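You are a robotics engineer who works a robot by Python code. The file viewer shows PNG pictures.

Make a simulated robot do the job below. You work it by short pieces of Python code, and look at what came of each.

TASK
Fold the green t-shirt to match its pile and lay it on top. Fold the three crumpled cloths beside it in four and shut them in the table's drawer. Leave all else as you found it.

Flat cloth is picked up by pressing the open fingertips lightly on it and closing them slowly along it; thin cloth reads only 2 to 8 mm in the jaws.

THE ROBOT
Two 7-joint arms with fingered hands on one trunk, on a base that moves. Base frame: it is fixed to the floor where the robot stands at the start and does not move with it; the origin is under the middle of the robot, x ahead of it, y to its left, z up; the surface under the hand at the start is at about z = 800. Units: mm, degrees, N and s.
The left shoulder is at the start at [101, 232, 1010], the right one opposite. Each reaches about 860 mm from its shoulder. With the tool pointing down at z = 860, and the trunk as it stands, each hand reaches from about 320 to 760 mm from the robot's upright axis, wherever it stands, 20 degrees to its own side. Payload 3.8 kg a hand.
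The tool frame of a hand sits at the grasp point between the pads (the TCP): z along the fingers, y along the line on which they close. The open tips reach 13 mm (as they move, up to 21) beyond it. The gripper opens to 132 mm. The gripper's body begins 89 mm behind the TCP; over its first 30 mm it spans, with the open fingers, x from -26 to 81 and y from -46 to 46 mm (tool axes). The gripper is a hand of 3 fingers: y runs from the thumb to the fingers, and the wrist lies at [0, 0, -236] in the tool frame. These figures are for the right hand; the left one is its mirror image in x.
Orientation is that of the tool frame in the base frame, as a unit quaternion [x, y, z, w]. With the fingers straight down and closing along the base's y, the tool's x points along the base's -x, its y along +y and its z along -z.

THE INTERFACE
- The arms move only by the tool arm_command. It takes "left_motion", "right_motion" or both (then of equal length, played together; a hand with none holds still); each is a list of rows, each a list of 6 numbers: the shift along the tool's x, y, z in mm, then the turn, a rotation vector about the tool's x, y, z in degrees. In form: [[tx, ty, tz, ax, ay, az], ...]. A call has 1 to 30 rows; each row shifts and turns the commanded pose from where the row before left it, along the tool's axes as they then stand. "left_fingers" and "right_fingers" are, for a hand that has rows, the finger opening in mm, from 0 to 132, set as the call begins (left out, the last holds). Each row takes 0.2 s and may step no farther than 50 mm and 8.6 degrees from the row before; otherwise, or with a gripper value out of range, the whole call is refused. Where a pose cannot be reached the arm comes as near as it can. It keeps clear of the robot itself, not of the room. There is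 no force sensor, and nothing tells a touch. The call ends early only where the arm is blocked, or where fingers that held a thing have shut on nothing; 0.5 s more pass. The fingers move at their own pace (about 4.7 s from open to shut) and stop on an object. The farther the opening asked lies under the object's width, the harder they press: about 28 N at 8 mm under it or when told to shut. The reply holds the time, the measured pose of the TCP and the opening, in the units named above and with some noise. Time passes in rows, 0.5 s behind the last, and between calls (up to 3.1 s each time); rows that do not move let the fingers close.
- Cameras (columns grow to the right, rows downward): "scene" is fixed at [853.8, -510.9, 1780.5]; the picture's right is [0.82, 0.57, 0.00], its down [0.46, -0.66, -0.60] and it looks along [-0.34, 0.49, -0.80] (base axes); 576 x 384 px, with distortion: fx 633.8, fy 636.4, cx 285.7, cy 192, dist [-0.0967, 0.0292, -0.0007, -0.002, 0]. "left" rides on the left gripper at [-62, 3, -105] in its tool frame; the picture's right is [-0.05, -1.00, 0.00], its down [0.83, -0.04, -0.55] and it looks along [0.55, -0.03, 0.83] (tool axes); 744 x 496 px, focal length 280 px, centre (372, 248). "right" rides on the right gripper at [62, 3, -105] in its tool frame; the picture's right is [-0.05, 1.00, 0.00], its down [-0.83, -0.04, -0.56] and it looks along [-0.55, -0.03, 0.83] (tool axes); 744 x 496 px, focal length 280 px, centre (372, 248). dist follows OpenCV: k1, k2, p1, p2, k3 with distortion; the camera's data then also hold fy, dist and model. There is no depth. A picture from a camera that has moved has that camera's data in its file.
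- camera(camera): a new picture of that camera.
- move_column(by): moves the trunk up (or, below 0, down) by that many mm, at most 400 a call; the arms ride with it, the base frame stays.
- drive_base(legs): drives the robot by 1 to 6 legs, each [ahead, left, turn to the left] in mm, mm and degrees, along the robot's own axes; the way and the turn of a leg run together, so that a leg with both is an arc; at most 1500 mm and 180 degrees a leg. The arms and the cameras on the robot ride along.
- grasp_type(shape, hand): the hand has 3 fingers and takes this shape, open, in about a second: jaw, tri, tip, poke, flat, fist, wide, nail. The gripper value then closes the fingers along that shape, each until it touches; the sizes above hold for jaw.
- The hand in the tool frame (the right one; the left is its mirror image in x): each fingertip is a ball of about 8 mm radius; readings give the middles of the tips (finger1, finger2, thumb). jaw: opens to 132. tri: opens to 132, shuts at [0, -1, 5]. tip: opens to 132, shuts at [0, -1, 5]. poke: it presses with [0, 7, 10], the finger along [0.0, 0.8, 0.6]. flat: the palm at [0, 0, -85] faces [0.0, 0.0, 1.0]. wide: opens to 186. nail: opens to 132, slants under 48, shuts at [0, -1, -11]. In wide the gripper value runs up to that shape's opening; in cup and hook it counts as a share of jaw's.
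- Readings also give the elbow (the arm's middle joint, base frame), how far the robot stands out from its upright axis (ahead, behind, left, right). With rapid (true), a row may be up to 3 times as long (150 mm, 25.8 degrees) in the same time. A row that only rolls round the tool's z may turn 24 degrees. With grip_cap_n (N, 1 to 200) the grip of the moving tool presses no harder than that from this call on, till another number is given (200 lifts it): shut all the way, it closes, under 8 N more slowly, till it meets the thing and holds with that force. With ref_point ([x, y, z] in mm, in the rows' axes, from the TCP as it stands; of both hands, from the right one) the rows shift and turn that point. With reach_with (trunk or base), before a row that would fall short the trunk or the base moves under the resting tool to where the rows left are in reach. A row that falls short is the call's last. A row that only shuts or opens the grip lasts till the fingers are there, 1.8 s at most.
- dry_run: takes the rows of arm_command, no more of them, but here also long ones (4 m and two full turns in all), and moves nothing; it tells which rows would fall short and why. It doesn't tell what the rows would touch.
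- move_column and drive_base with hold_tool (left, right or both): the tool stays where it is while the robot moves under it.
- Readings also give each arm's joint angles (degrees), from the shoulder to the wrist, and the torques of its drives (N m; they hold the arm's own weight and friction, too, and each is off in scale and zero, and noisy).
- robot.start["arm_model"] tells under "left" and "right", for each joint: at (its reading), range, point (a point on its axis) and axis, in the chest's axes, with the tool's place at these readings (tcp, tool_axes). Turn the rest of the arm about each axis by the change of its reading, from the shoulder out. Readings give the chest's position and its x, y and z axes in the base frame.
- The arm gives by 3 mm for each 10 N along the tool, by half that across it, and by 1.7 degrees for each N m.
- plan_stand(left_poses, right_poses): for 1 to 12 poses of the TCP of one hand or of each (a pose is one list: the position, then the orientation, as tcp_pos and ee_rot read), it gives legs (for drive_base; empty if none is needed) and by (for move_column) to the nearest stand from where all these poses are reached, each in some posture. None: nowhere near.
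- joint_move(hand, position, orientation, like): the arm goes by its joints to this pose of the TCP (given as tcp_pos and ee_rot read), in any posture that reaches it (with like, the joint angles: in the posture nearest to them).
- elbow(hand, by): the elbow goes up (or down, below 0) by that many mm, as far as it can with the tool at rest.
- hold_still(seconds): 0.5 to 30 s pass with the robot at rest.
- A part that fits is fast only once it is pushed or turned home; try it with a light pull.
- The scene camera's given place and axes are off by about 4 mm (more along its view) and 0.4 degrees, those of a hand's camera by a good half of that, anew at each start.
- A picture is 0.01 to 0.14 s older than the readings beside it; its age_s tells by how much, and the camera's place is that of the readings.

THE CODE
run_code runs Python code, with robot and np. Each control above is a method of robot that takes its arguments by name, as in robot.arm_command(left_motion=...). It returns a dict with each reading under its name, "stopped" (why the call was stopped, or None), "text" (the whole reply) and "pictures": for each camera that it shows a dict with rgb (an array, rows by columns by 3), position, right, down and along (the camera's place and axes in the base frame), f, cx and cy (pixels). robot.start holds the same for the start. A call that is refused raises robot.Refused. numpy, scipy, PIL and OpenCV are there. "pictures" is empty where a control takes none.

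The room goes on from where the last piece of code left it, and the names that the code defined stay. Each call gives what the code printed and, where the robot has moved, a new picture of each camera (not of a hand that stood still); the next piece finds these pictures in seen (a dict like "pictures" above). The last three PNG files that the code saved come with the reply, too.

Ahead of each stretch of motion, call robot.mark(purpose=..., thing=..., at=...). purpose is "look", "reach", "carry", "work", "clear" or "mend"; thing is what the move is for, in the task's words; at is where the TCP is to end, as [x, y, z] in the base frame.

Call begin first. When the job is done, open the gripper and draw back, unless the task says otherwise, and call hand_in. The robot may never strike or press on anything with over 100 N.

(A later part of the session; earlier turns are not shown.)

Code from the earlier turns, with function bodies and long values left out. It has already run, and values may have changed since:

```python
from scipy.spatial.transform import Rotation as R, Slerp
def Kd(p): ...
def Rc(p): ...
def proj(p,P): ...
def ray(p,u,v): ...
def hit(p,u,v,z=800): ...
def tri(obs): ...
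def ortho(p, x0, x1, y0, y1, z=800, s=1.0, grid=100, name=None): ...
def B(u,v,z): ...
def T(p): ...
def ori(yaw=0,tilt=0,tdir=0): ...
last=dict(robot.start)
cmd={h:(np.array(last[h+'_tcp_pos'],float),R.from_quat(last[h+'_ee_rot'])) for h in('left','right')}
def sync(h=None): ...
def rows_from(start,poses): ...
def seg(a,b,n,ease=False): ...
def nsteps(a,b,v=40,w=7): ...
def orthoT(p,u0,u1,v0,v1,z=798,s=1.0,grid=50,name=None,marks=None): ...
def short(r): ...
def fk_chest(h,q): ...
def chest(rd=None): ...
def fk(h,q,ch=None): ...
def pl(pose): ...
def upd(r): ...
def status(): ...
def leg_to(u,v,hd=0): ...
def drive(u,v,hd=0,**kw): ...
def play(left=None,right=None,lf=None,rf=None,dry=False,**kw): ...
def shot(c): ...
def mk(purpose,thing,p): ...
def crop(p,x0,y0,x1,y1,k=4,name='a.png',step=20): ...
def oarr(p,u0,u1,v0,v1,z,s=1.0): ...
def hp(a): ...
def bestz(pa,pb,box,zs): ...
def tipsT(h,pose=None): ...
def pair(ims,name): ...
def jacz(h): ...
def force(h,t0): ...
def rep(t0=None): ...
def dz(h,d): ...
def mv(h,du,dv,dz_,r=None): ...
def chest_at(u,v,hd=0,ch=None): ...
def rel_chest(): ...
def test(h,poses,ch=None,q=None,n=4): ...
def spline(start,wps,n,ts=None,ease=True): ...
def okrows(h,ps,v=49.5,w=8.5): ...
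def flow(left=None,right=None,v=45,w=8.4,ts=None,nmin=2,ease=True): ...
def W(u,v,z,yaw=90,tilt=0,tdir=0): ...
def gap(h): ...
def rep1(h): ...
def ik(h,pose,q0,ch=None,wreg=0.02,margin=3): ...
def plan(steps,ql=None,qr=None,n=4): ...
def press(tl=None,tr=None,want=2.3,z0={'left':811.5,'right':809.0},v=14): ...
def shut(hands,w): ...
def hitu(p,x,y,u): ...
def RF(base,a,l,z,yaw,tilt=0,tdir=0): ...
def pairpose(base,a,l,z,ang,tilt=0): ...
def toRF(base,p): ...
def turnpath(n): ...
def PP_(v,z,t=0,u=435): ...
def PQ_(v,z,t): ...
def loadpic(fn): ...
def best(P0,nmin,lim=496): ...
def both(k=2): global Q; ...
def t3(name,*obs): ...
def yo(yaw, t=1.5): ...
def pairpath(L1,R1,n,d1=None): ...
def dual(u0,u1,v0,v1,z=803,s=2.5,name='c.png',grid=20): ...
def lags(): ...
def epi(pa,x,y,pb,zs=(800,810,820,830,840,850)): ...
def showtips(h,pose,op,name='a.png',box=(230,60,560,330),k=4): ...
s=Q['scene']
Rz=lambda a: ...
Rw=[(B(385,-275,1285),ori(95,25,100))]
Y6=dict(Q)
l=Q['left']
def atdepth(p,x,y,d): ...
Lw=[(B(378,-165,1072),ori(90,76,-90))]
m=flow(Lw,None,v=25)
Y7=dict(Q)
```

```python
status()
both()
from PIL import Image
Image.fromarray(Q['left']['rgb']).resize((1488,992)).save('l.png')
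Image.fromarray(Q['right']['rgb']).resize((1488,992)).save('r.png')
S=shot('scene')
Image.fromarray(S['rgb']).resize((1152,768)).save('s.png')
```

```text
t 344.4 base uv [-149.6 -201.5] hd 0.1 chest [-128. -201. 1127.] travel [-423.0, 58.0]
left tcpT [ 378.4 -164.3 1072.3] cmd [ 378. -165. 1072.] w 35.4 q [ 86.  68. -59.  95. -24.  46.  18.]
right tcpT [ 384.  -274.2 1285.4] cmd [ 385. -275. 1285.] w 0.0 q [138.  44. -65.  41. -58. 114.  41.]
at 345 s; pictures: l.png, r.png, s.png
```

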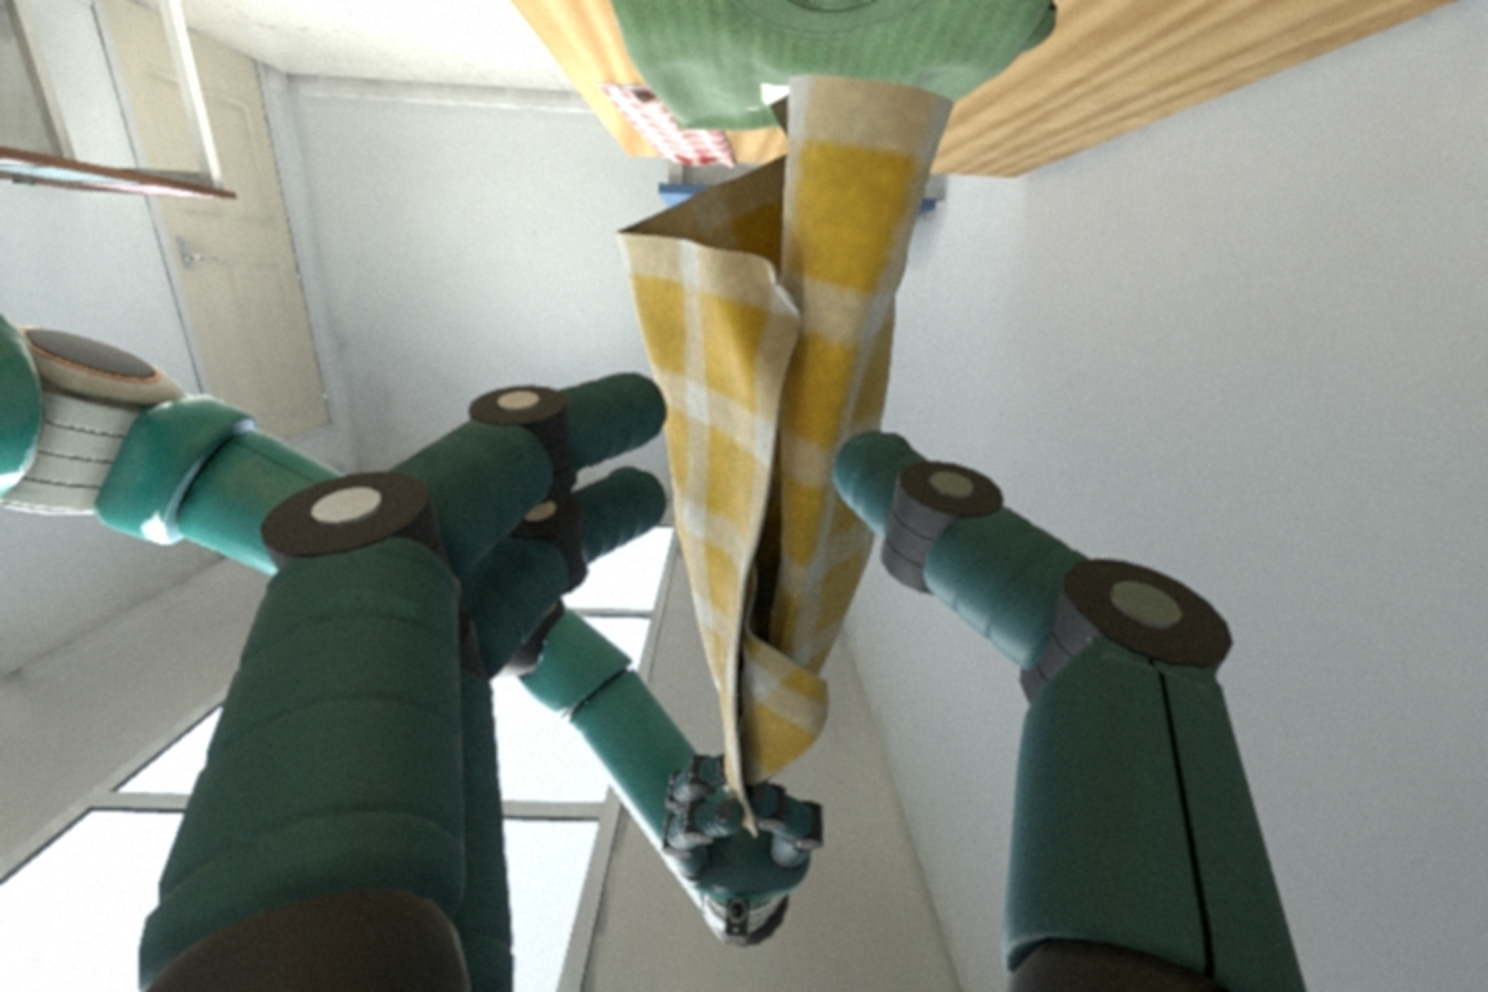

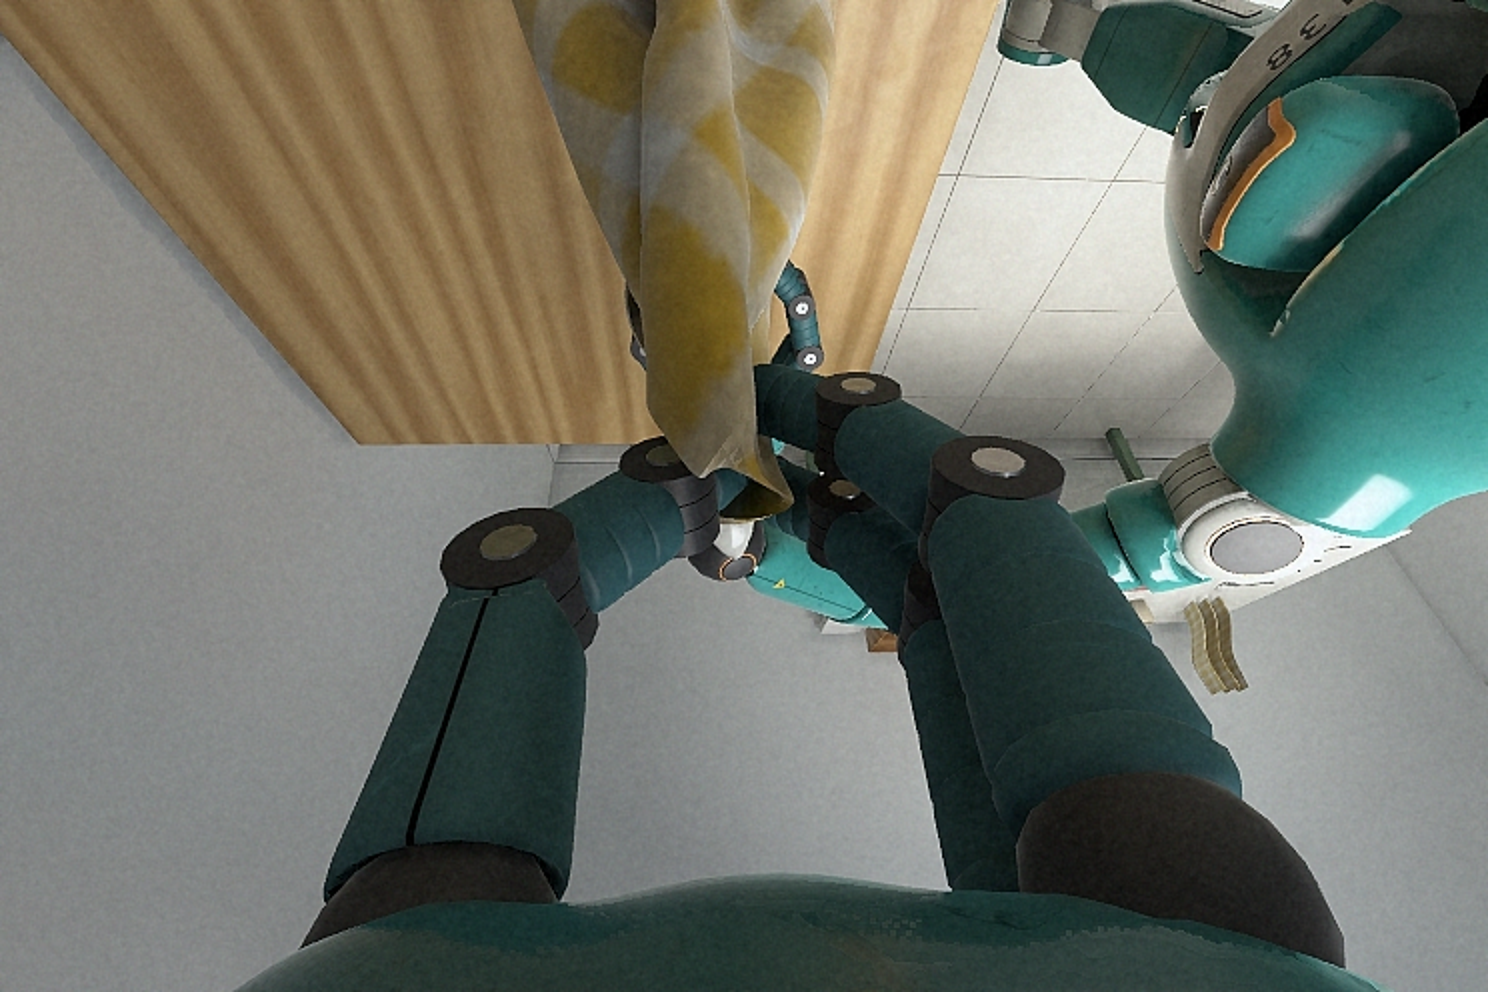

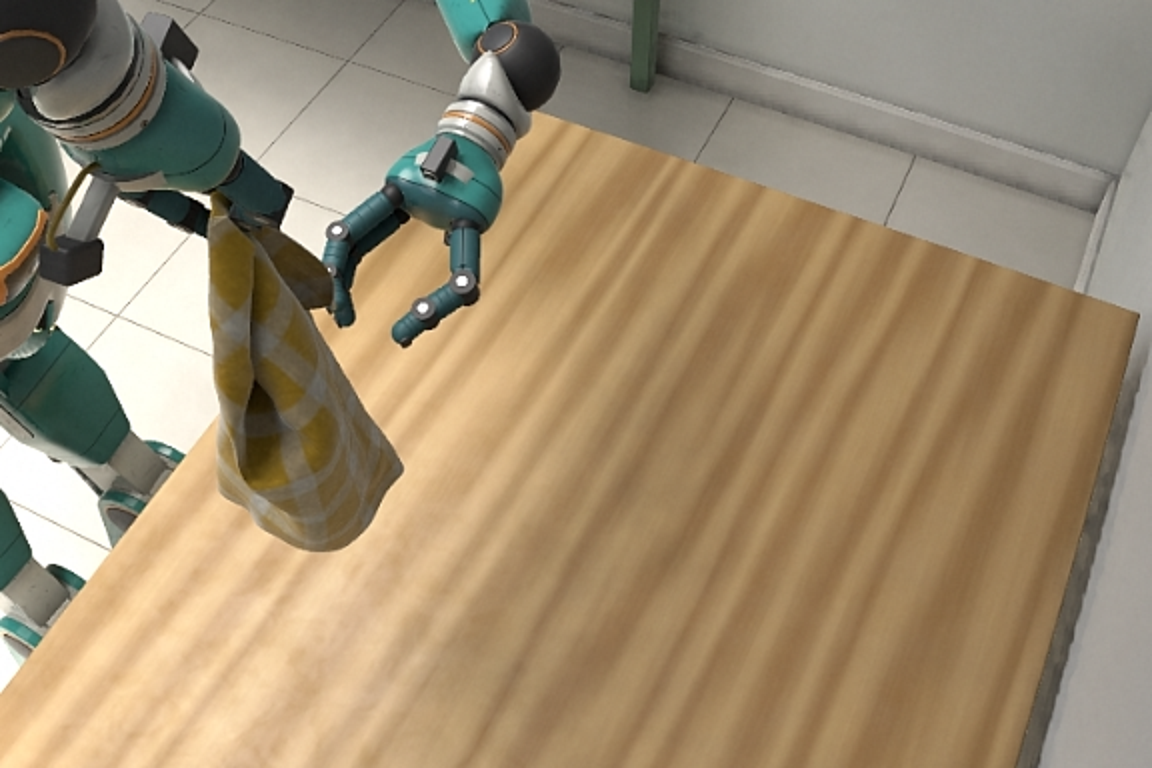

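```python
print(type(Y6), list(Y6.keys()) if isinstance(Y6,dict) else None)
A=Y6['left'] if 'left' in Y6 else Y6
Bq=Y7['left'] if 'left' in Y7 else Y7
print(T(A['position']),T(Bq['position']),T(Q['left']['position']))
pair([crop(A,300,90,480,400,k=4,name=None,step=10),crop(Q['left'],300,20,490,330,k=4,name=None,step=10)],'a.png')
```

```text
<class 'dict'> ['left', 'right', 'scene']
[ 355.91008519   14.5842812  1094.9       ] [ 374.46101578  -47.88525518 1037.6       ] [ 374.49299201  -47.68782792 1037.4       ]
at 345 s; pictures: a.png
```

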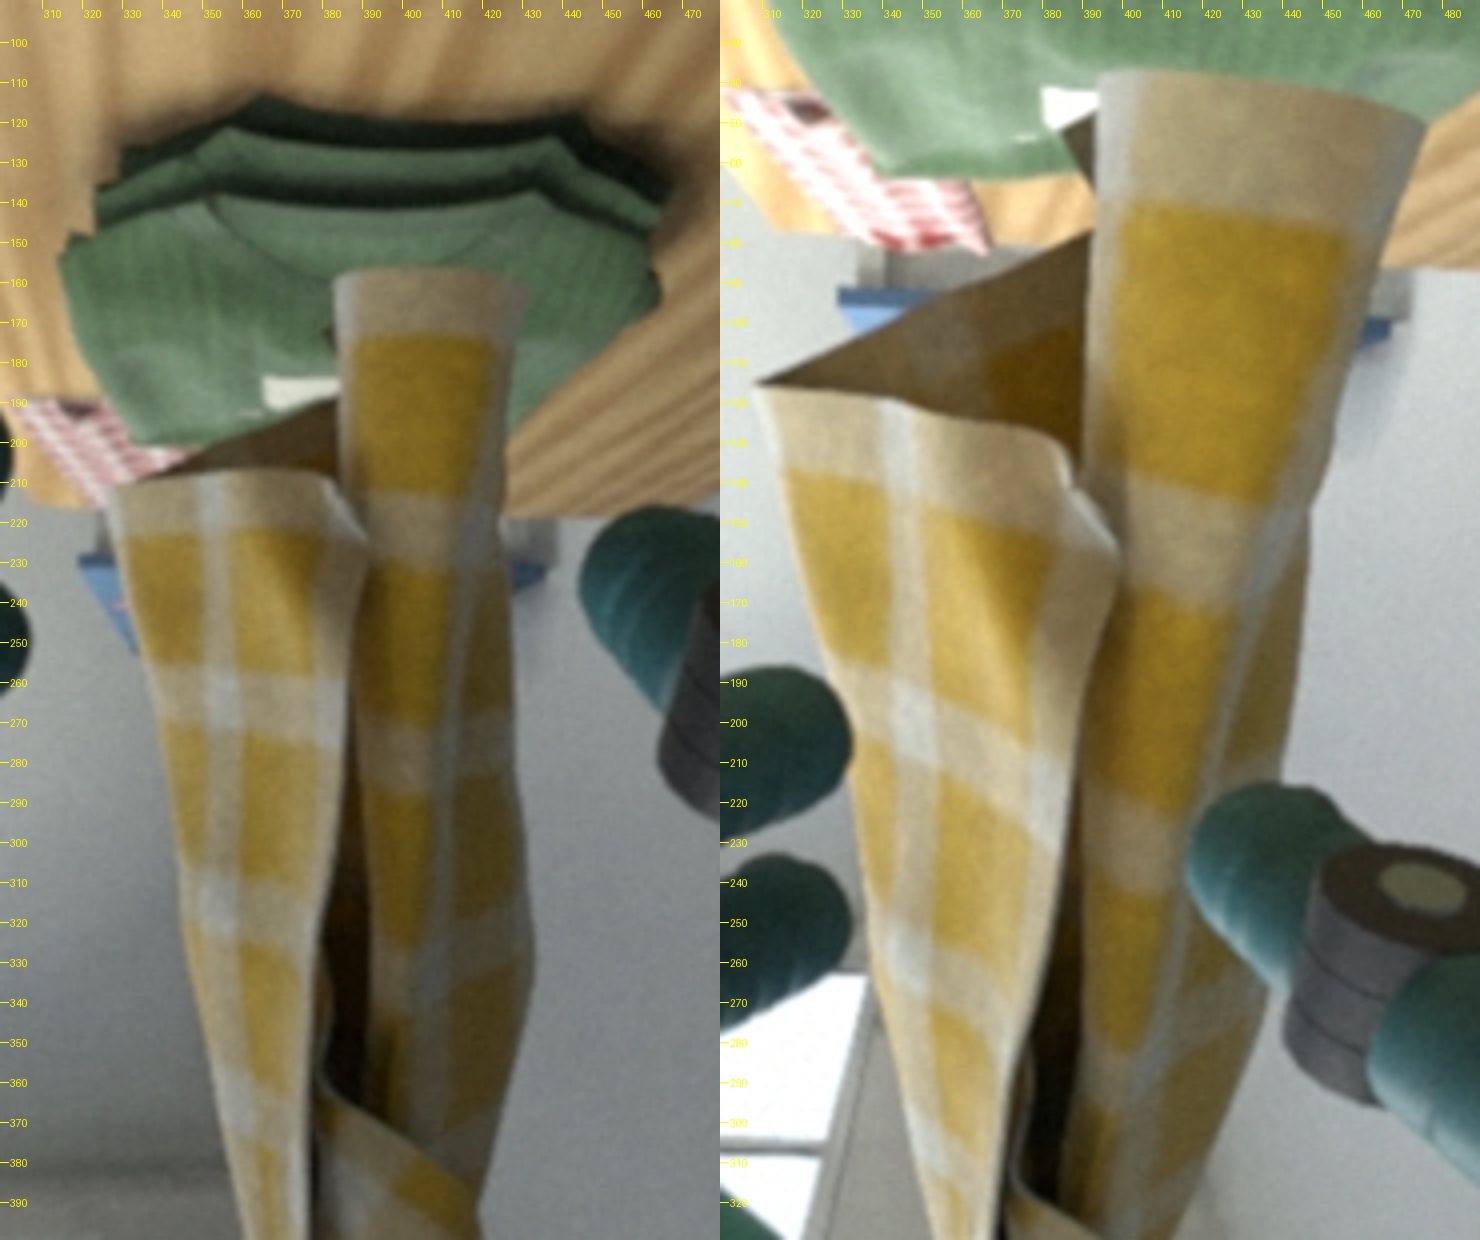

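```python
C=Q['left']
t3('K2tip',(A,391,225),(C,398.5,157))
t3('hem bottom knee',(A,381,210),(C,384,130))
t3('bottom white L',(A,349,208),(C,339,119))
t3('bottom white R',(A,355,207),(C,347,120))
t3('bottom left end',(A,325,212),(C,309,115))
t3('yellow check corner',(A,381,221),(C,383,155))
t3('yellow check corner2',(A,377,259),(C,377,209))
t3('hem at white band top',(A,386,259),(C,387,211))
t3('hem at white band bottom',(A,385,277),(C,385,232))
t3('yellow check corner L',(A,357,222),(C,351,146))
t3('roll yellow BL',(A,388,174),(C,401,71))
t3('roll yellow BR',(A,421,175),(C,458,78))
t3('roll yellow TL',(A,391,211),(C,402,139))
t3('roll yellow TR',(A,414,213),(C,436,145))
t3('roll y2 BR',(A,412,232),(C,428,174))
t3('roll y2 TR',(A,409,271),(C,418,222))
for nm,t in (('f1',[12,26,5]),('f2',[-12,26,5]),('th',[0,-26,4])):
    print(nm,np.round(T(cmd['left'][0]+cmd['left'][1].apply(t)),1))
print(last['left_fingertips'])
```

```text
K2tip [ 395.  -246.9 1041.6] [[1.1, 0.2], [-1.6, -0.3]]
hem bottom knee [ 385.3 -255.4 1024.8] [[0.2, 0.1], [-0.3, -0.1]]
bottom white L [ 353.  -276.4 1018.1] [[-0.2, -0.1], [0.3, 0.2]]
bottom white R [ 359.3 -268.3 1019. ] [[-0.1, -0.0], [0.1, 0.1]]
bottom left end [ 323.8 -314.9 1013.4] [[-0.5, -0.4], [0.8, 0.6]]
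yellow check corner [ 383.9 -234.9 1040.6] [[1.0, 0.3], [-1.5, -0.4]]
yellow check corner2 [ 381.4 -235.6 1075.5] [[2.0, 0.4], [-2.6, -0.6]]
hem at white band top [ 388.4 -230.8 1075.6] [[1.4, 0.2], [-1.8, -0.4]]
hem at white band bottom [ 388.3 -235.2 1091.4] [[1.5, 0.3], [-2.0, -0.4]]
yellow check corner L [ 362.3 -262.9 1036.2] [[0.6, 0.3], [-0.9, -0.4]]
roll yellow BL [ 392.1 -247.1  991. ] [[1.3, 0.3], [-2.0, -0.7]]
roll yellow BR [ 421.2 -227.5  997.7] [[2.8, -0.4], [-4.7, 0.5]]
roll yellow TL [ 394.4 -237.3 1030.4] [[2.1, 0.3], [-3.0, -0.6]]
roll yellow TR [ 414.5 -229.9 1033.2] [[2.3, -0.0], [-3.4, -0.2]]
roll y2 BR [ 412.4 -230.9 1050.6] [[1.9, 0.0], [-2.6, -0.2]]
roll y2 TR [ 412.1 -243.8 1085.3] [[1.7, 0.1], [-2.2, -0.3]]
f1 [ 352.  -172.8 1082.4]
f2 [ 352.  -166.9 1059.1]
th [ 404.  -168.9 1071. ]
[[-11.1, 24.1, 5.1], [11.7, 25.9, 5.5], [0.4, -25.9, 3.9]]
at 345 s; pictures: none, as the robot has not moved
```

```python
o=ori(90,76,-90)
mk('reach','yellow cloth corner',B(371,-246,1062))
m=flow([(B(372,-212,1068),o)],None,v=30)
m['left']+=seg(m['left'][-1],(B(371,-246,1064),o),4)
play(**m)
both()
Y8=dict(Q); Y8['scene']=shot('scene')
crop(Q['left'],250,20,550,340,k=4,name='a.png',step=10)
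status()
```

```text
t 346.7 base uv [-149.6 -201.5] hd 0.1 chest [-127. -202. 1125.] travel [-423.0, 58.0]
left tcpT [ 371.2 -245.4 1064.2] cmd [ 371. -246. 1064.] w 35.5 q [ 93.  60. -65.  97. -28.  36.  22.]
right tcpT [ 384.3 -274.3 1285.2] cmd [ 385. -275. 1285.] w 0.0 q [138.  44. -65.  40. -58. 114.  41.]
at 347 s; pictures: scene, left, a.png
```

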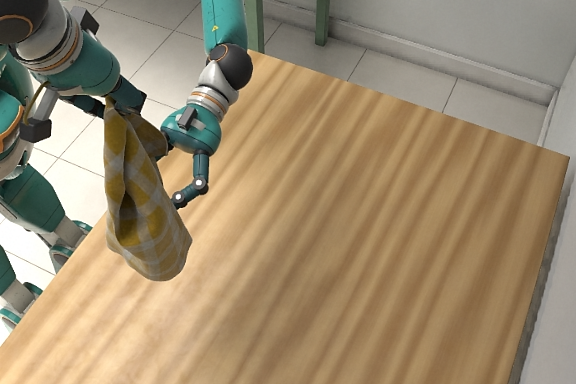

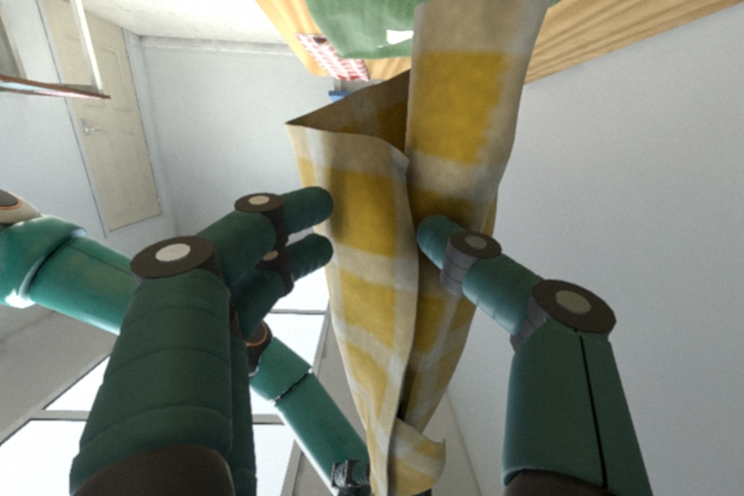

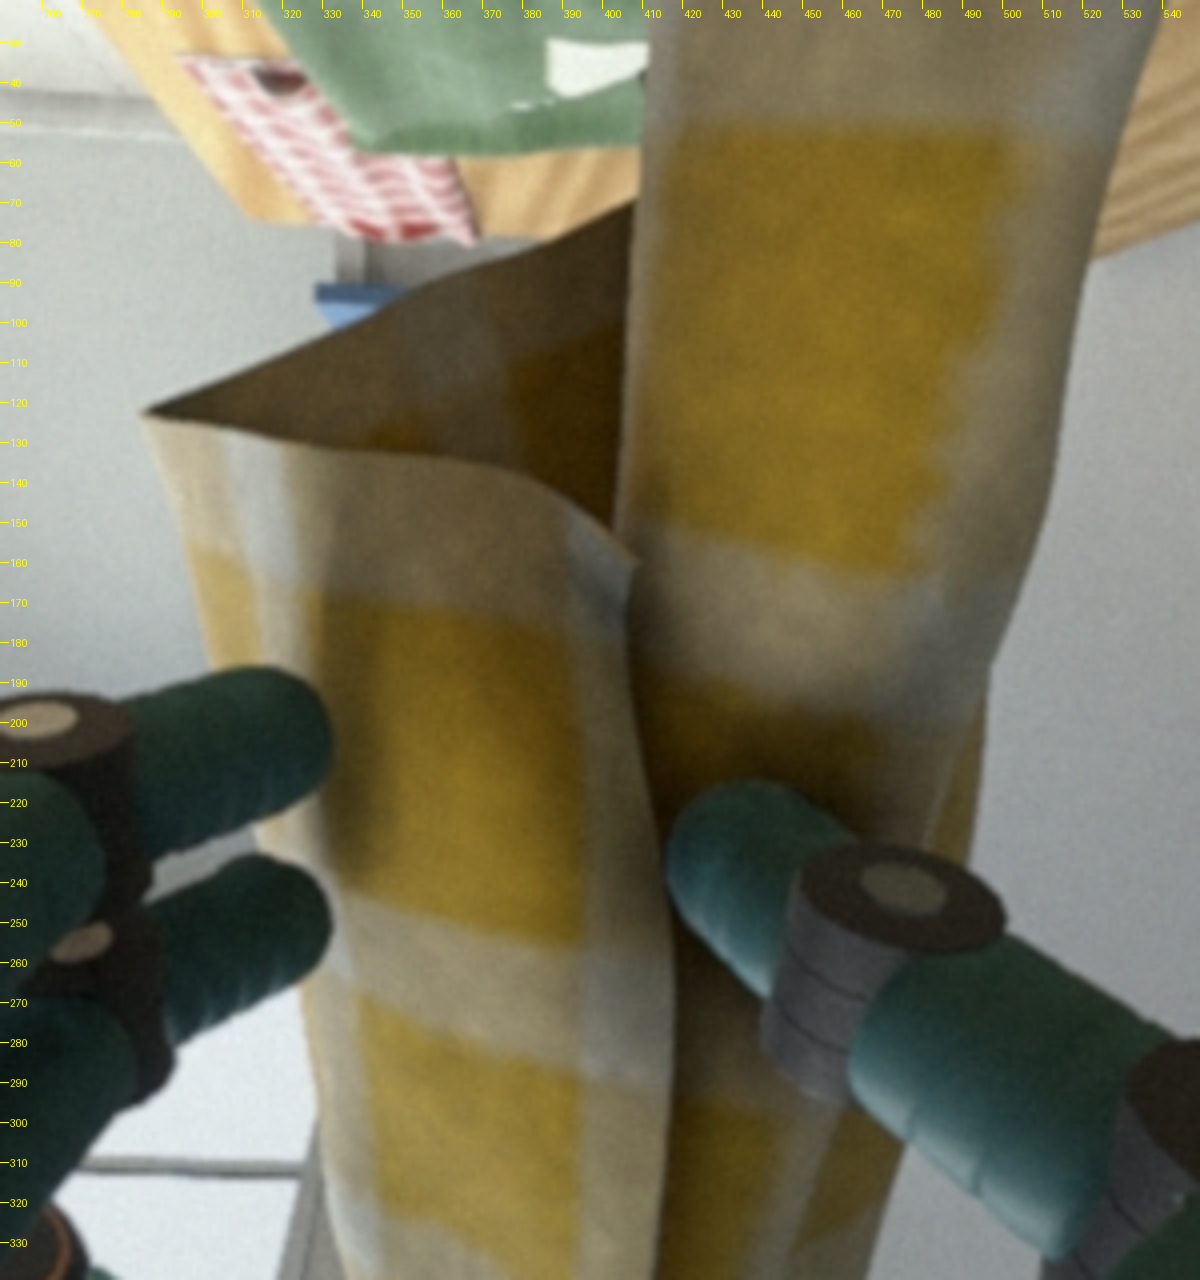

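```python
C2=Q['left']; print(T(C2['position']))
for nm,x,y,z in (('band top hem',417,258,1075.6),('band bot hem',417,291,1091.4),('ycorner2',394,257,1075.5),('band top L',333,243,1072),('ycorner',391,180,1040.6)):
    print(nm,np.round(T(hit(C2,x,y,z)),1))
# size-based depth: pitch along hem
def depth_from(p,a,b,L):
    ra,rb=ray(p,*a),ray(p,*b); ra=T(ra);rb=T(rb)
    # both at same v (vertical line): scale so that v offset =-1
    pa=ra/-ra[1]; pb=rb/-rb[1]; d=L/np.linalg.norm(pa-pb); o=T(p['position']); return np.round(o+pa*d,1),np.round(o+pb*d,1)
print(depth_from(C,(383,155),(377,226),50))
print(depth_from(C2,(391,180),(395,289),50))
print(depth_from(A,(381,221),(377,276),50))
for nm,t in (('f1',[12,26,5]),('f2',[-12,26,5]),('th',[0,-26,4])):
    X=cmd['left'][0]+cmd['left'][1].apply(t); print(nm,np.round(T(X),1),proj(C2,X))
crop(C2,280,260,520,496,k=4,name='a.png',step=10)
```

```text
[ 367.18806556 -129.06674442 1029.5       ]
band top hem [ 392.3 -248.2 1075.6]
band bot hem [ 393.6 -246.1 1091.4]
ycorner2 [ 381.7 -247.9 1075.5]
band top L [ 353.2 -253.6 1072. ]
ycorner [ 377.1 -240.8 1040.6]
(array([ 385.6, -248.1, 1041.1]), array([ 384.5, -248.1, 1091. ]))
(array([ 377.5, -246. , 1041.1]), array([ 383.2, -246. , 1090.8]))
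(array([ 382.9, -234.4, 1040.5]), array([ 379.7, -234.4, 1090.4]))
f1 [ 345.  -253.8 1074.4] [[315.45970146 246.94697125]]
f2 [ 345.  -247.9 1051.1] [[312.30364359 199.65199209]]
th [ 397.  -249.9 1063. ] [[429.72354912 231.11787336]]
at 347 s; pictures: a.png
```

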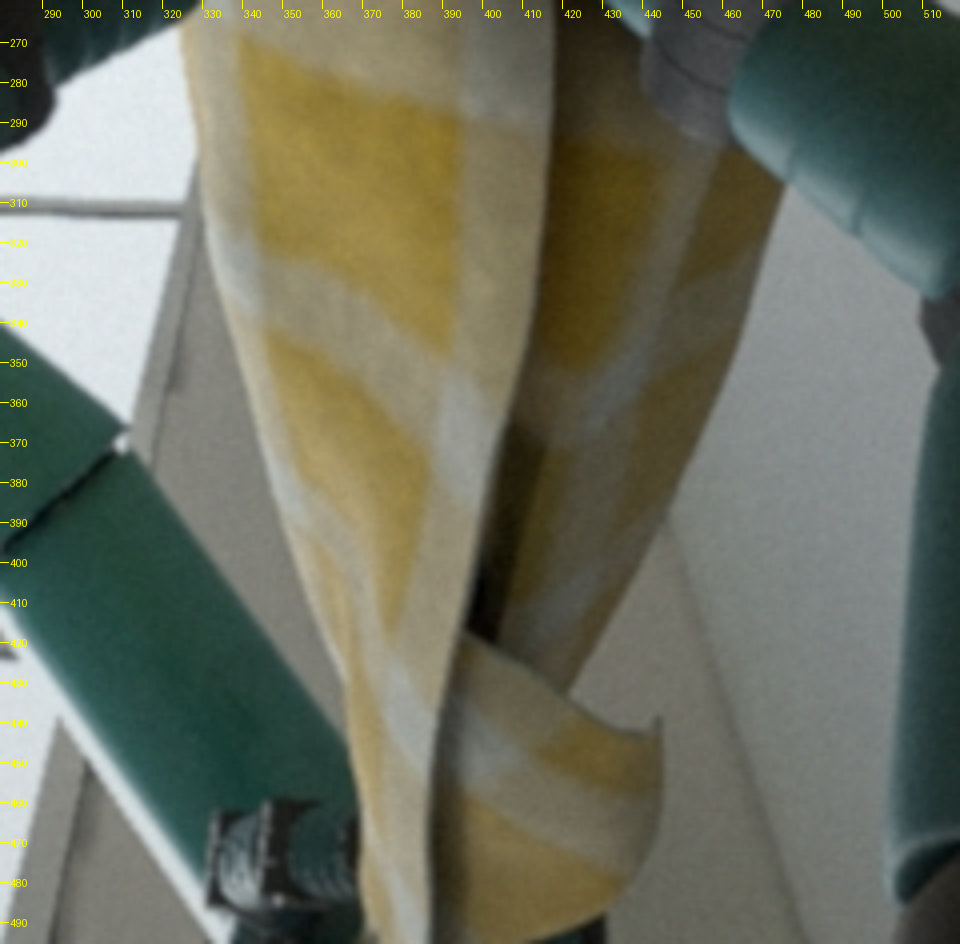

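```python
o=ori(68,76,-112)
tgt=(B(376,-248,1057),o)
m={'left':seg(cmd['left'],tgt,5,ease=True)}
play(**m,dry=True)
play(**m)
both()
Y9=dict(Q)
crop(Q['left'],250,20,550,340,k=4,name='a.png',step=10)
status()
for nm,t in (('f1',[12,26,5]),('f2',[-12,26,5]),('th',[0,-26,4])):
    X=cmd['left'][0]+cmd['left'][1].apply(t); print(nm,np.round(T(X),1),proj(Q['left'],X))
```

```text
dry: every row is in reach
t 348.8 base uv [-149.6 -201.5] hd 0.1 chest [-127. -201. 1125.] travel [-423.0, 58.0]
left tcpT [ 376.  -246.9 1056.6] cmd [ 376. -248. 1057.] w 35.5 q [ 95.  44. -62.  67. -24.  72.   9.]
right tcpT [ 384.2 -274.2 1285.2] cmd [ 385. -275. 1285.] w 0.0 q [138.  44. -65.  40. -58. 114.  41.]
f1 [ 349.  -245.5 1067.4] [[316.79418802 247.1925001 ]]
f2 [ 351.2 -240.1 1044.1] [[313.78500211 200.2092723 ]]
th [ 398.7 -261.3 1056. ] [[430.76661931 231.69108925]]
at 349 s; pictures: scene, left, a.png
```

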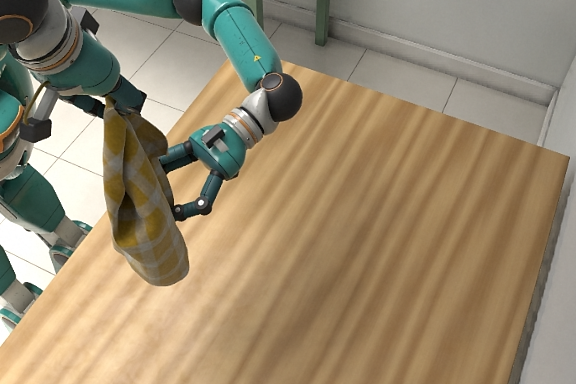

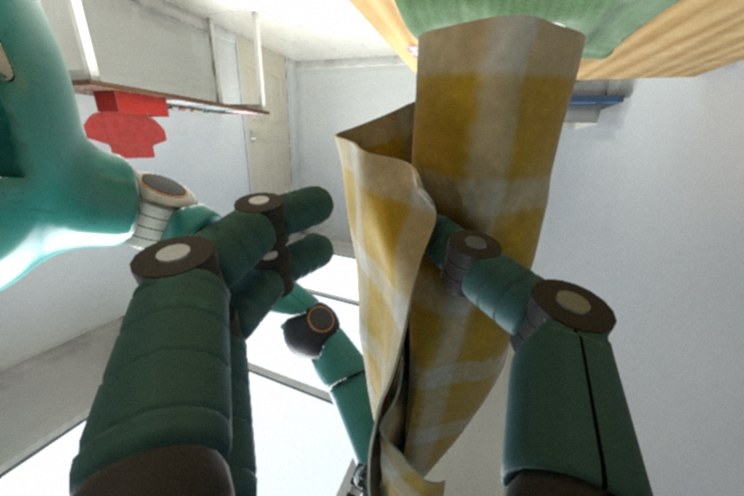

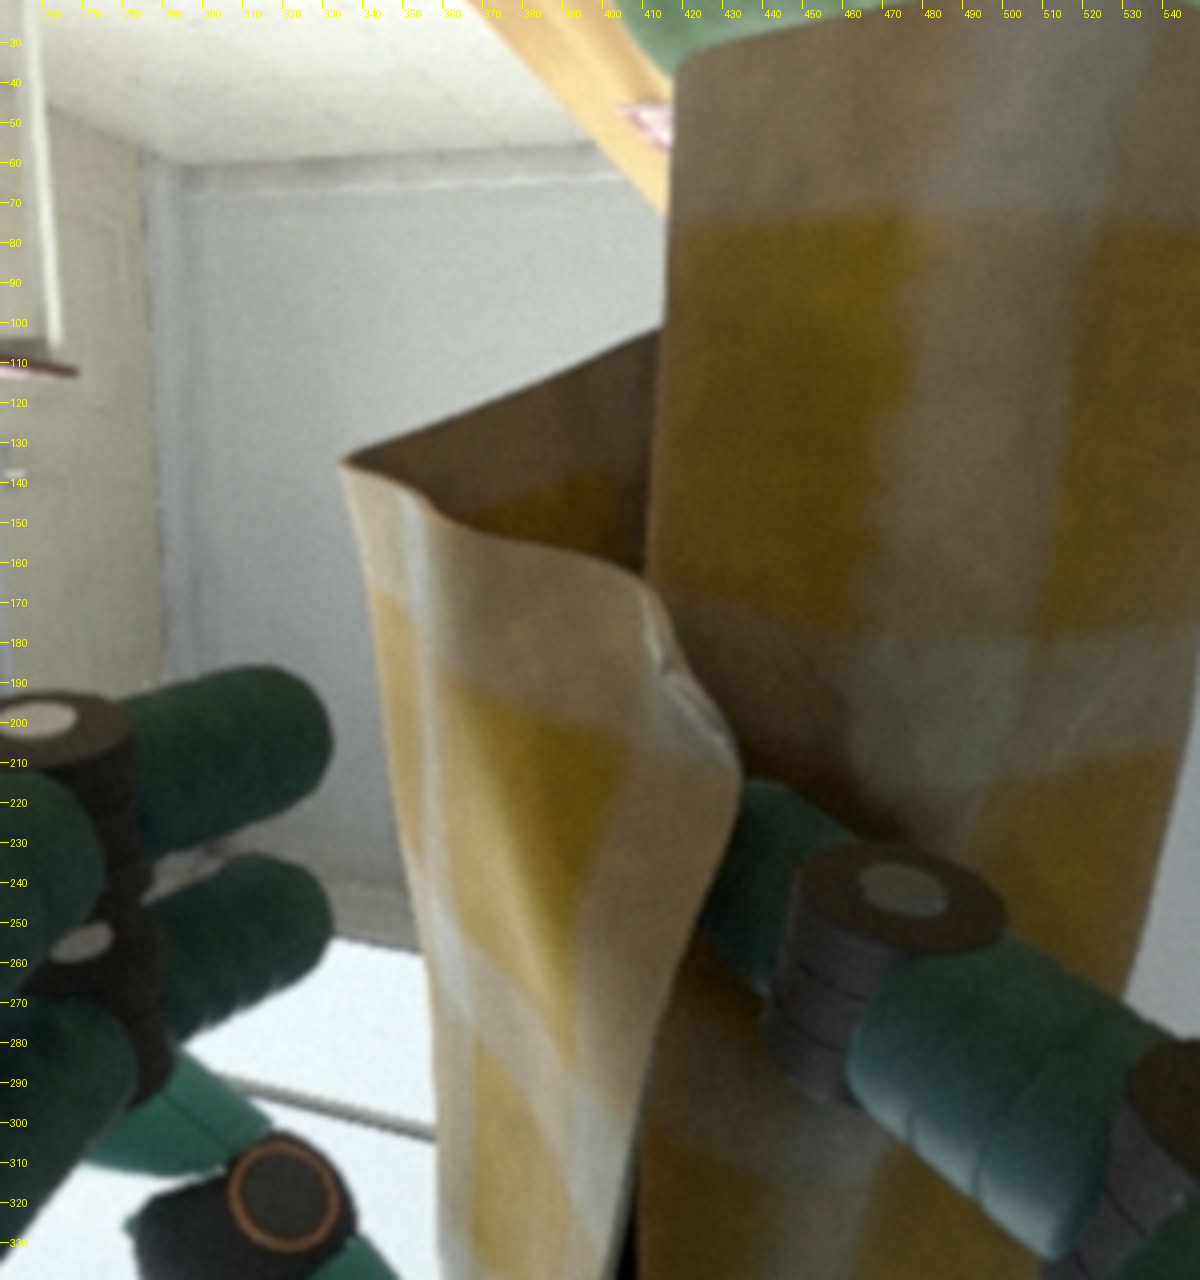

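```python
tgt=(B(378,-252,1054),ori(68,76,-112))
m={'left':seg(cmd['left'],tgt,4)+[tgt]*4}
play(**m,lf=0)
print(gap('left'),last['left_fingertips'],last['left_width'])
both()
Y10=dict(Q)
crop(Q['left'],250,20,550,340,k=4,name='a.png',step=10)
```

```text
12.1 [[-12.1, 7.7, 5.1], [12.1, 4.5, 7.2], [-0.3, -6.0, 5.4]] 0.0
at 351 s; pictures: scene, left, a.png
```

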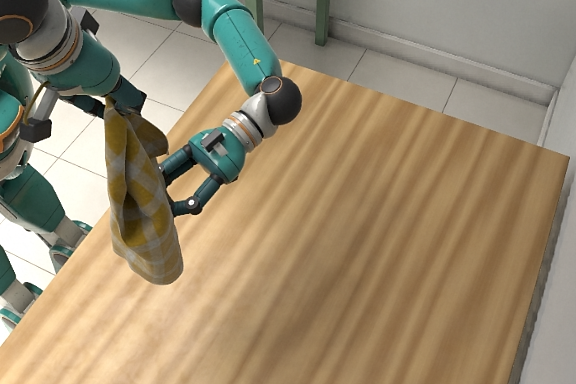

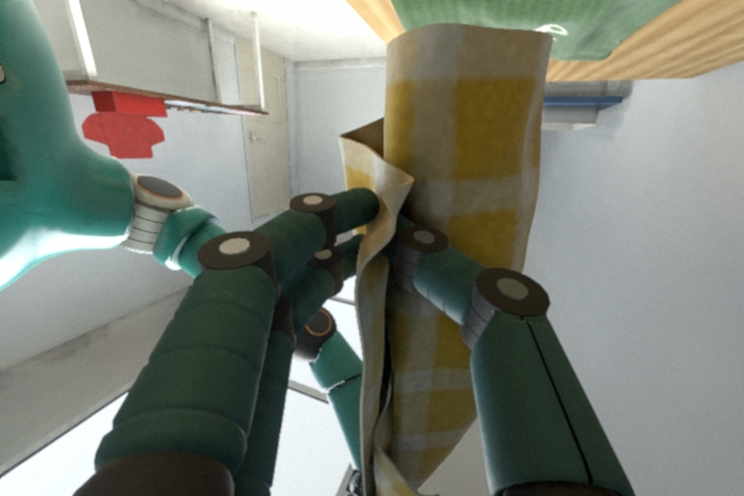

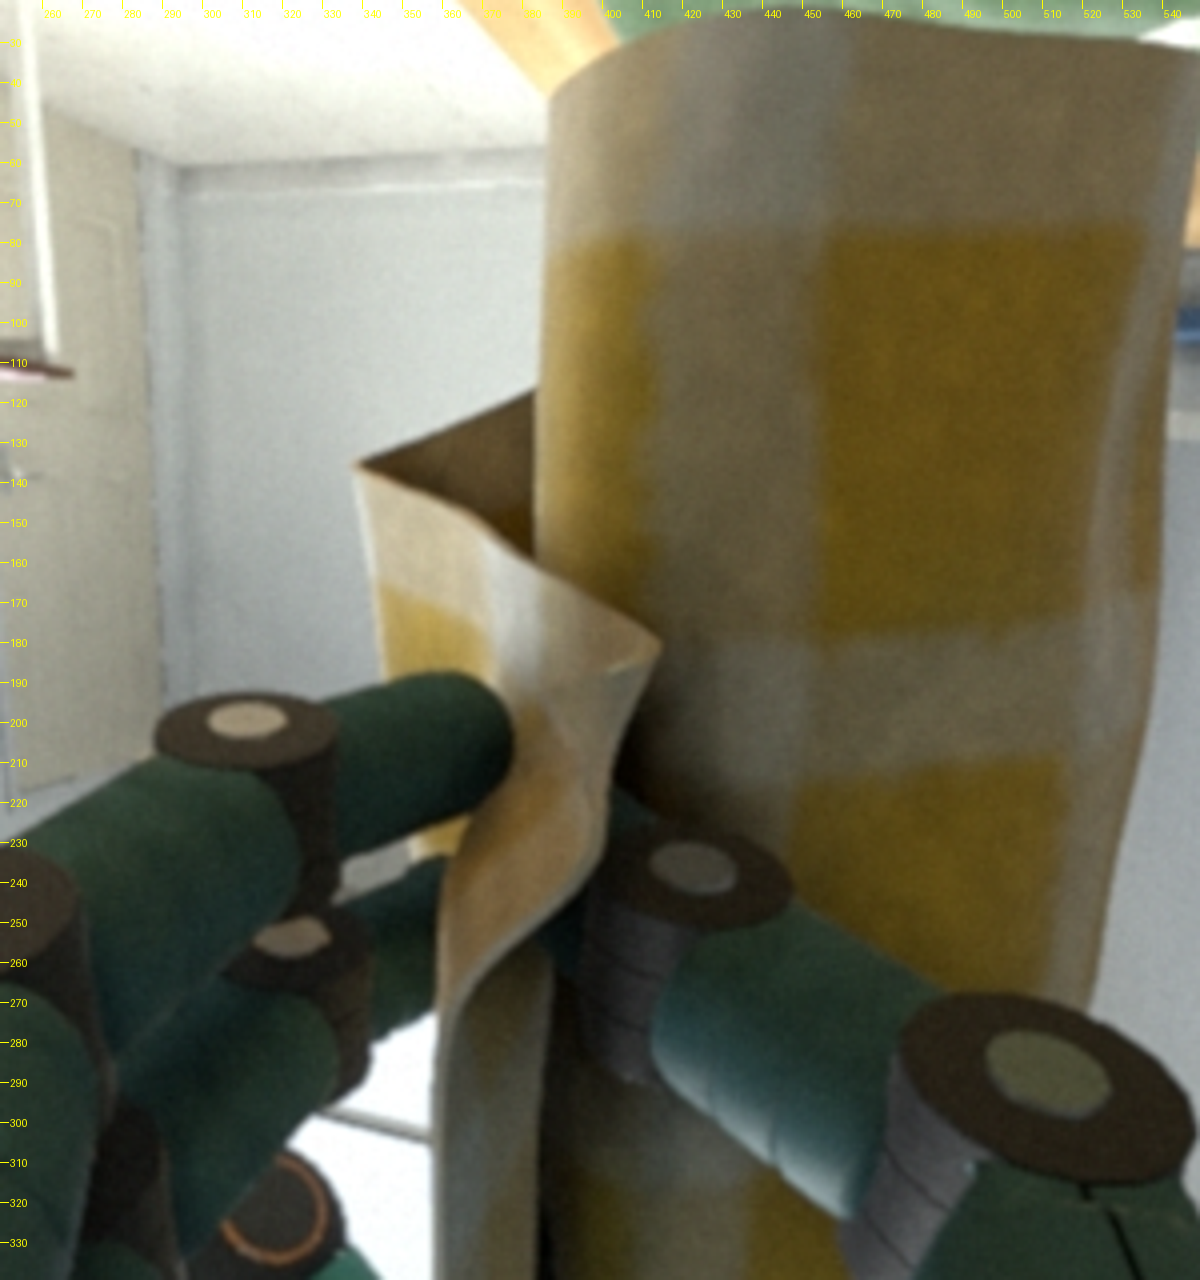

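```python
CHrel=rel_chest()
bs=(-150,-201,0)
for Lf in [W(385,-127,1285,85,25,-100),W(385,-127,1285,90,25,0),W(385,-127,1285,90,15,-90),W(385,-170,1275,90,15,-90),W(420,-170,1275,90,15,0),W(400,-200,1275,90,20,-45)]:
    print('--')
    plan([(bs,W(380,-150,1090,80,60,-100),W(382,-330,1230,93,40,95)),(bs,W(382,-90,1180,85,40,-95),W(382,-315,1160,90,55,90)),(bs,Lf,(Lf[0]+B(-5,-25,-232),ori(90,76,90)))])
```

```text
--
(-150, -201, 0) | l [ 380 -150 1090] q[102  65 -66  83 -32  67  24] e0/0 | r [ 382 -330 1230] q[121  64 -58  67 -48  97  44] e0/0 
(-150, -201, 0) | l [ 382  -90 1180] q[122  67 -71  75 -42  85  38] e0/0 | r [ 382 -315 1160] q[102  73 -53  86 -42  74  41] e0/0 
(-150, -201, 0) | l [ 385 -127 1285] q[142  44 -77  39 -49 111  37] e0/0 | r [ 380 -152 1053] q[ 84  54 -52  94 -43  41  31] e0/0 
--
(-150, -201, 0) | l [ 380 -150 1090] q[102  65 -66  83 -32  67  24] e0/0 | r [ 382 -330 1230] q[121  64 -58  67 -48  97  44] e0/0 
(-150, -201, 0) | l [ 382  -90 1180] q[122  67 -71  75 -42  85  38] e0/0 | r [ 382 -315 1160] q[102  73 -53  86 -42  74  41] e0/0 
(-150, -201, 0) | l [ 385 -127 1285] q[152  50 -84  73 -73  99  56] e0/0 | r [ 380 -152 1053] q[ 84  54 -52  94 -43  41  31] e0/0 
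--
(-150, -201, 0) | l [ 380 -150 1090] q[102  65 -66  83 -32  67  24] e0/0 | r [ 382 -330 1230] q[121  64 -58  67 -48  97  44] e0/0 
(-150, -201, 0) | l [ 382  -90 1180] q[122  67 -71  75 -42  85  38] e0/0 | r [ 382 -315 1160] q[102  73 -53  86 -42  74  41] e0/0 
(-150, -201, 0) | l [ 385 -127 1285] q[146  41 -83  39 -54 112  41] e0/0 | r [ 380 -152 1053] q[ 84  54 -52  94 -43  41  31] e0/0 
--
(-150, -201, 0) | l [ 380 -150 1090] q[102  65 -66  83 -32  67  24] e0/0 | r [ 382 -330 1230] q[121  64 -58  67 -48  97  44] e0/0 
(-150, -201, 0) | l [ 382  -90 1180] q[122  67 -71  75 -42  85  38] e0/0 | r [ 382 -315 1160] q[102  73 -53  86 -42  74  41] e0/0 
(-150, -201, 0) | l [ 385 -170 1275] q[146  36 -82  37 -54 110  44] e0/0 | r [ 380 -195 1043] q[ 80  58 -50  95 -40  45  26] e0/0 
--
(-150, -201, 0) | l [ 380 -150 1090] q[102  65 -66  83 -32  67  24] e0/0 | r [ 382 -330 1230] q[121  64 -58  67 -48  97  44] e0/0 
(-150, -201, 0) | l [ 382  -90 1180] q[122  67 -71  75 -42  85  38] e0/0 | r [ 382 -315 1160] q[102  73 -53  86 -42  74  41] e0/0 
(-150, -201, 0) | l [ 420 -170 1275] q[150  31 -88  39 -68 105  42] e0/0 | r [ 415 -195 1043] q[ 82  54 -49  85 -39  50  23] e0/0 
--
(-150, -201, 0) | l [ 380 -150 1090] q[102  65 -66  83 -32  67  24] e0/0 | r [ 382 -330 1230] q[121  64 -58  67 -48  97  44] e0/0 
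(-150, -201, 0) | l [ 382  -90 1180] q[122  67 -71  75 -42  85  38] e0/0 | r [ 382 -315 1160] q[102  73 -53  86 -42  74  41] e0/0 
(-150, -201, 0) | l [ 400 -200 1275] q[148  40 -82  54 -61  96  52] e0/0 | r [ 395 -225 1043] q[ 79  60 -48  90 -37  50  23] e0/0
at 351 s; pictures: none, as the robot has not moved
```

```python
n=14
L0,R0=cmd['left'],cmd['right']
c0=T((L0[0]+R0[0])/2); c1=np.array([392,-200,1163.])
e0=T(L0[0]-R0[0]); d0=np.linalg.norm(e0); th0=np.degrees(np.arctan2(e0[1],-e0[2]))
oL=Slerp([0,1],R.concatenate([L0[1],ori(90,16,-60)])); oR=Slerp([0,1],R.concatenate([R0[1],ori(90,76,90)]))
Ls=[];Rs=[]
for i in range(1,n+1):
    t=i/n; s=0.5*t+0.5*(0.5-0.5*np.cos(np.pi*t))
    th=np.radians(th0+(170-th0)*s); d=d0+(227-d0)*s-12*np.sin(np.pi*s); c=c0+(c1-c0)*s
    e=np.array([e0[0]*(1-s),d*np.sin(th),-d*np.cos(th)])
    Ls.append((B(*(c+e/2)),oL(s))); Rs.append((B(*(c-e/2)),oR(s)))
print(okrows('left',Ls,49,8.4),okrows('right',Rs,49,8.4),T(Ls[-1][0]),T(Rs[-1][0]))
if play(Ls,Rs,dry=True):
    mk('work','yellow cloth',Ls[-1][0])
    play(Ls,Rs)
    print(gap('left'),gap('right')); status()
    both(); Y11=dict(Q); Y11['scene']=shot('scene')
```

```text
True True [ 392.         -180.29093183 1274.77567997] [ 392.         -219.70906817 1051.22432003]
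dry: every row is in reach
5.9 7.6
t 356.4 base uv [-149.6 -201.5] hd 0.1 chest [-128. -201. 1127.] travel [-423.0, 58.0]
left tcpT [ 392.7 -179.3 1269.1] cmd [ 392.  -180.3 1274.8] w 0.0 q [146.  40. -82.  50. -58. 102.  48.]
right tcpT [ 391.8 -219.6 1061.9] cmd [ 392.  -219.7 1051.2] w 0.0 q [ 80.  61. -49.  92. -34.  48.  22.]
at 356 s; pictures: scene, right, left
```

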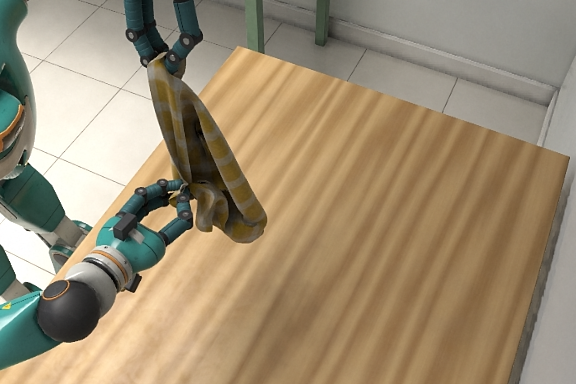

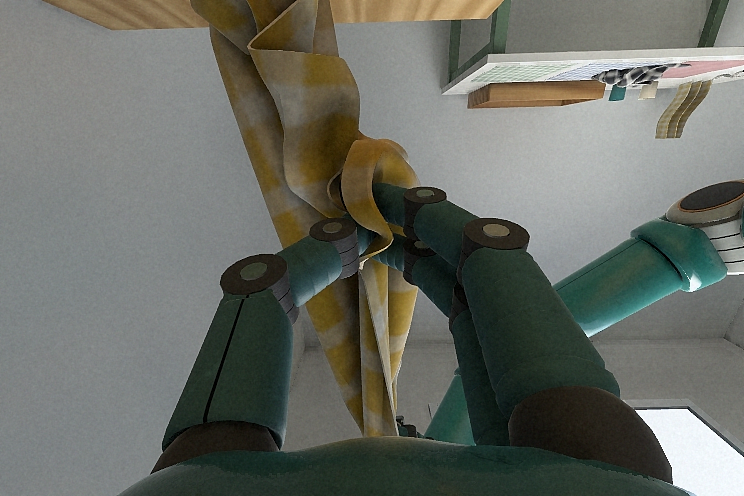

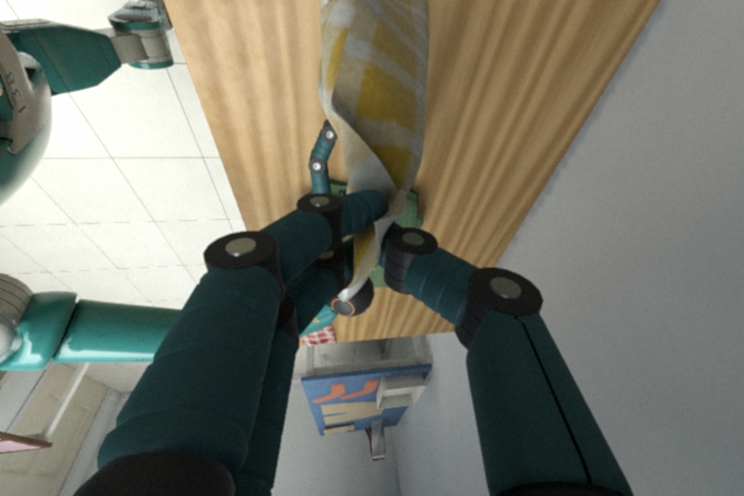

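```python
mk('work','yellow cloth',B(392,-220,1068))
play(right=seg(cmd['right'],(B(392,-220,1068),cmd['right'][1]),2))
lags()
play(right=[cmd['right']]*8,rf=38)
lags()
both(); Y12=dict(Q); Y12['scene']=shot('scene')
Image.fromarray(Q['right']['rgb']).resize((1488,992)).save('r.png')
crop(Y12['scene'],100,20,340,340,k=4,name='s.png')
```

```text
left lag -1.1 [ 392.3 -179.6 1273.7] [[-12.1, 3.6, 4.3], [11.4, 4.5, 7.6], [0.3, -1.7, 3.2]] 0.0
right lag 4.7 [ 391.5 -219.5 1072.7] [[12.2, 2.3, 4.8], [-11.8, 2.3, 4.9], [0.5, -5.3, 4.5]] 0.0
left lag -0.1 [ 392.2 -179.1 1274.7] [[-12.1, 4.3, 5.0], [11.8, 3.4, 7.1], [-0.1, -0.4, 1.9]] 0.0
right lag 0.9 [ 391.7 -219.1 1068.9] [[11.7, 19.2, 4.7], [-11.9, 21.0, 4.1], [-0.5, -22.0, 3.8]] 25.5
at 360 s; pictures: scene, right, left, r.png, s.png
```

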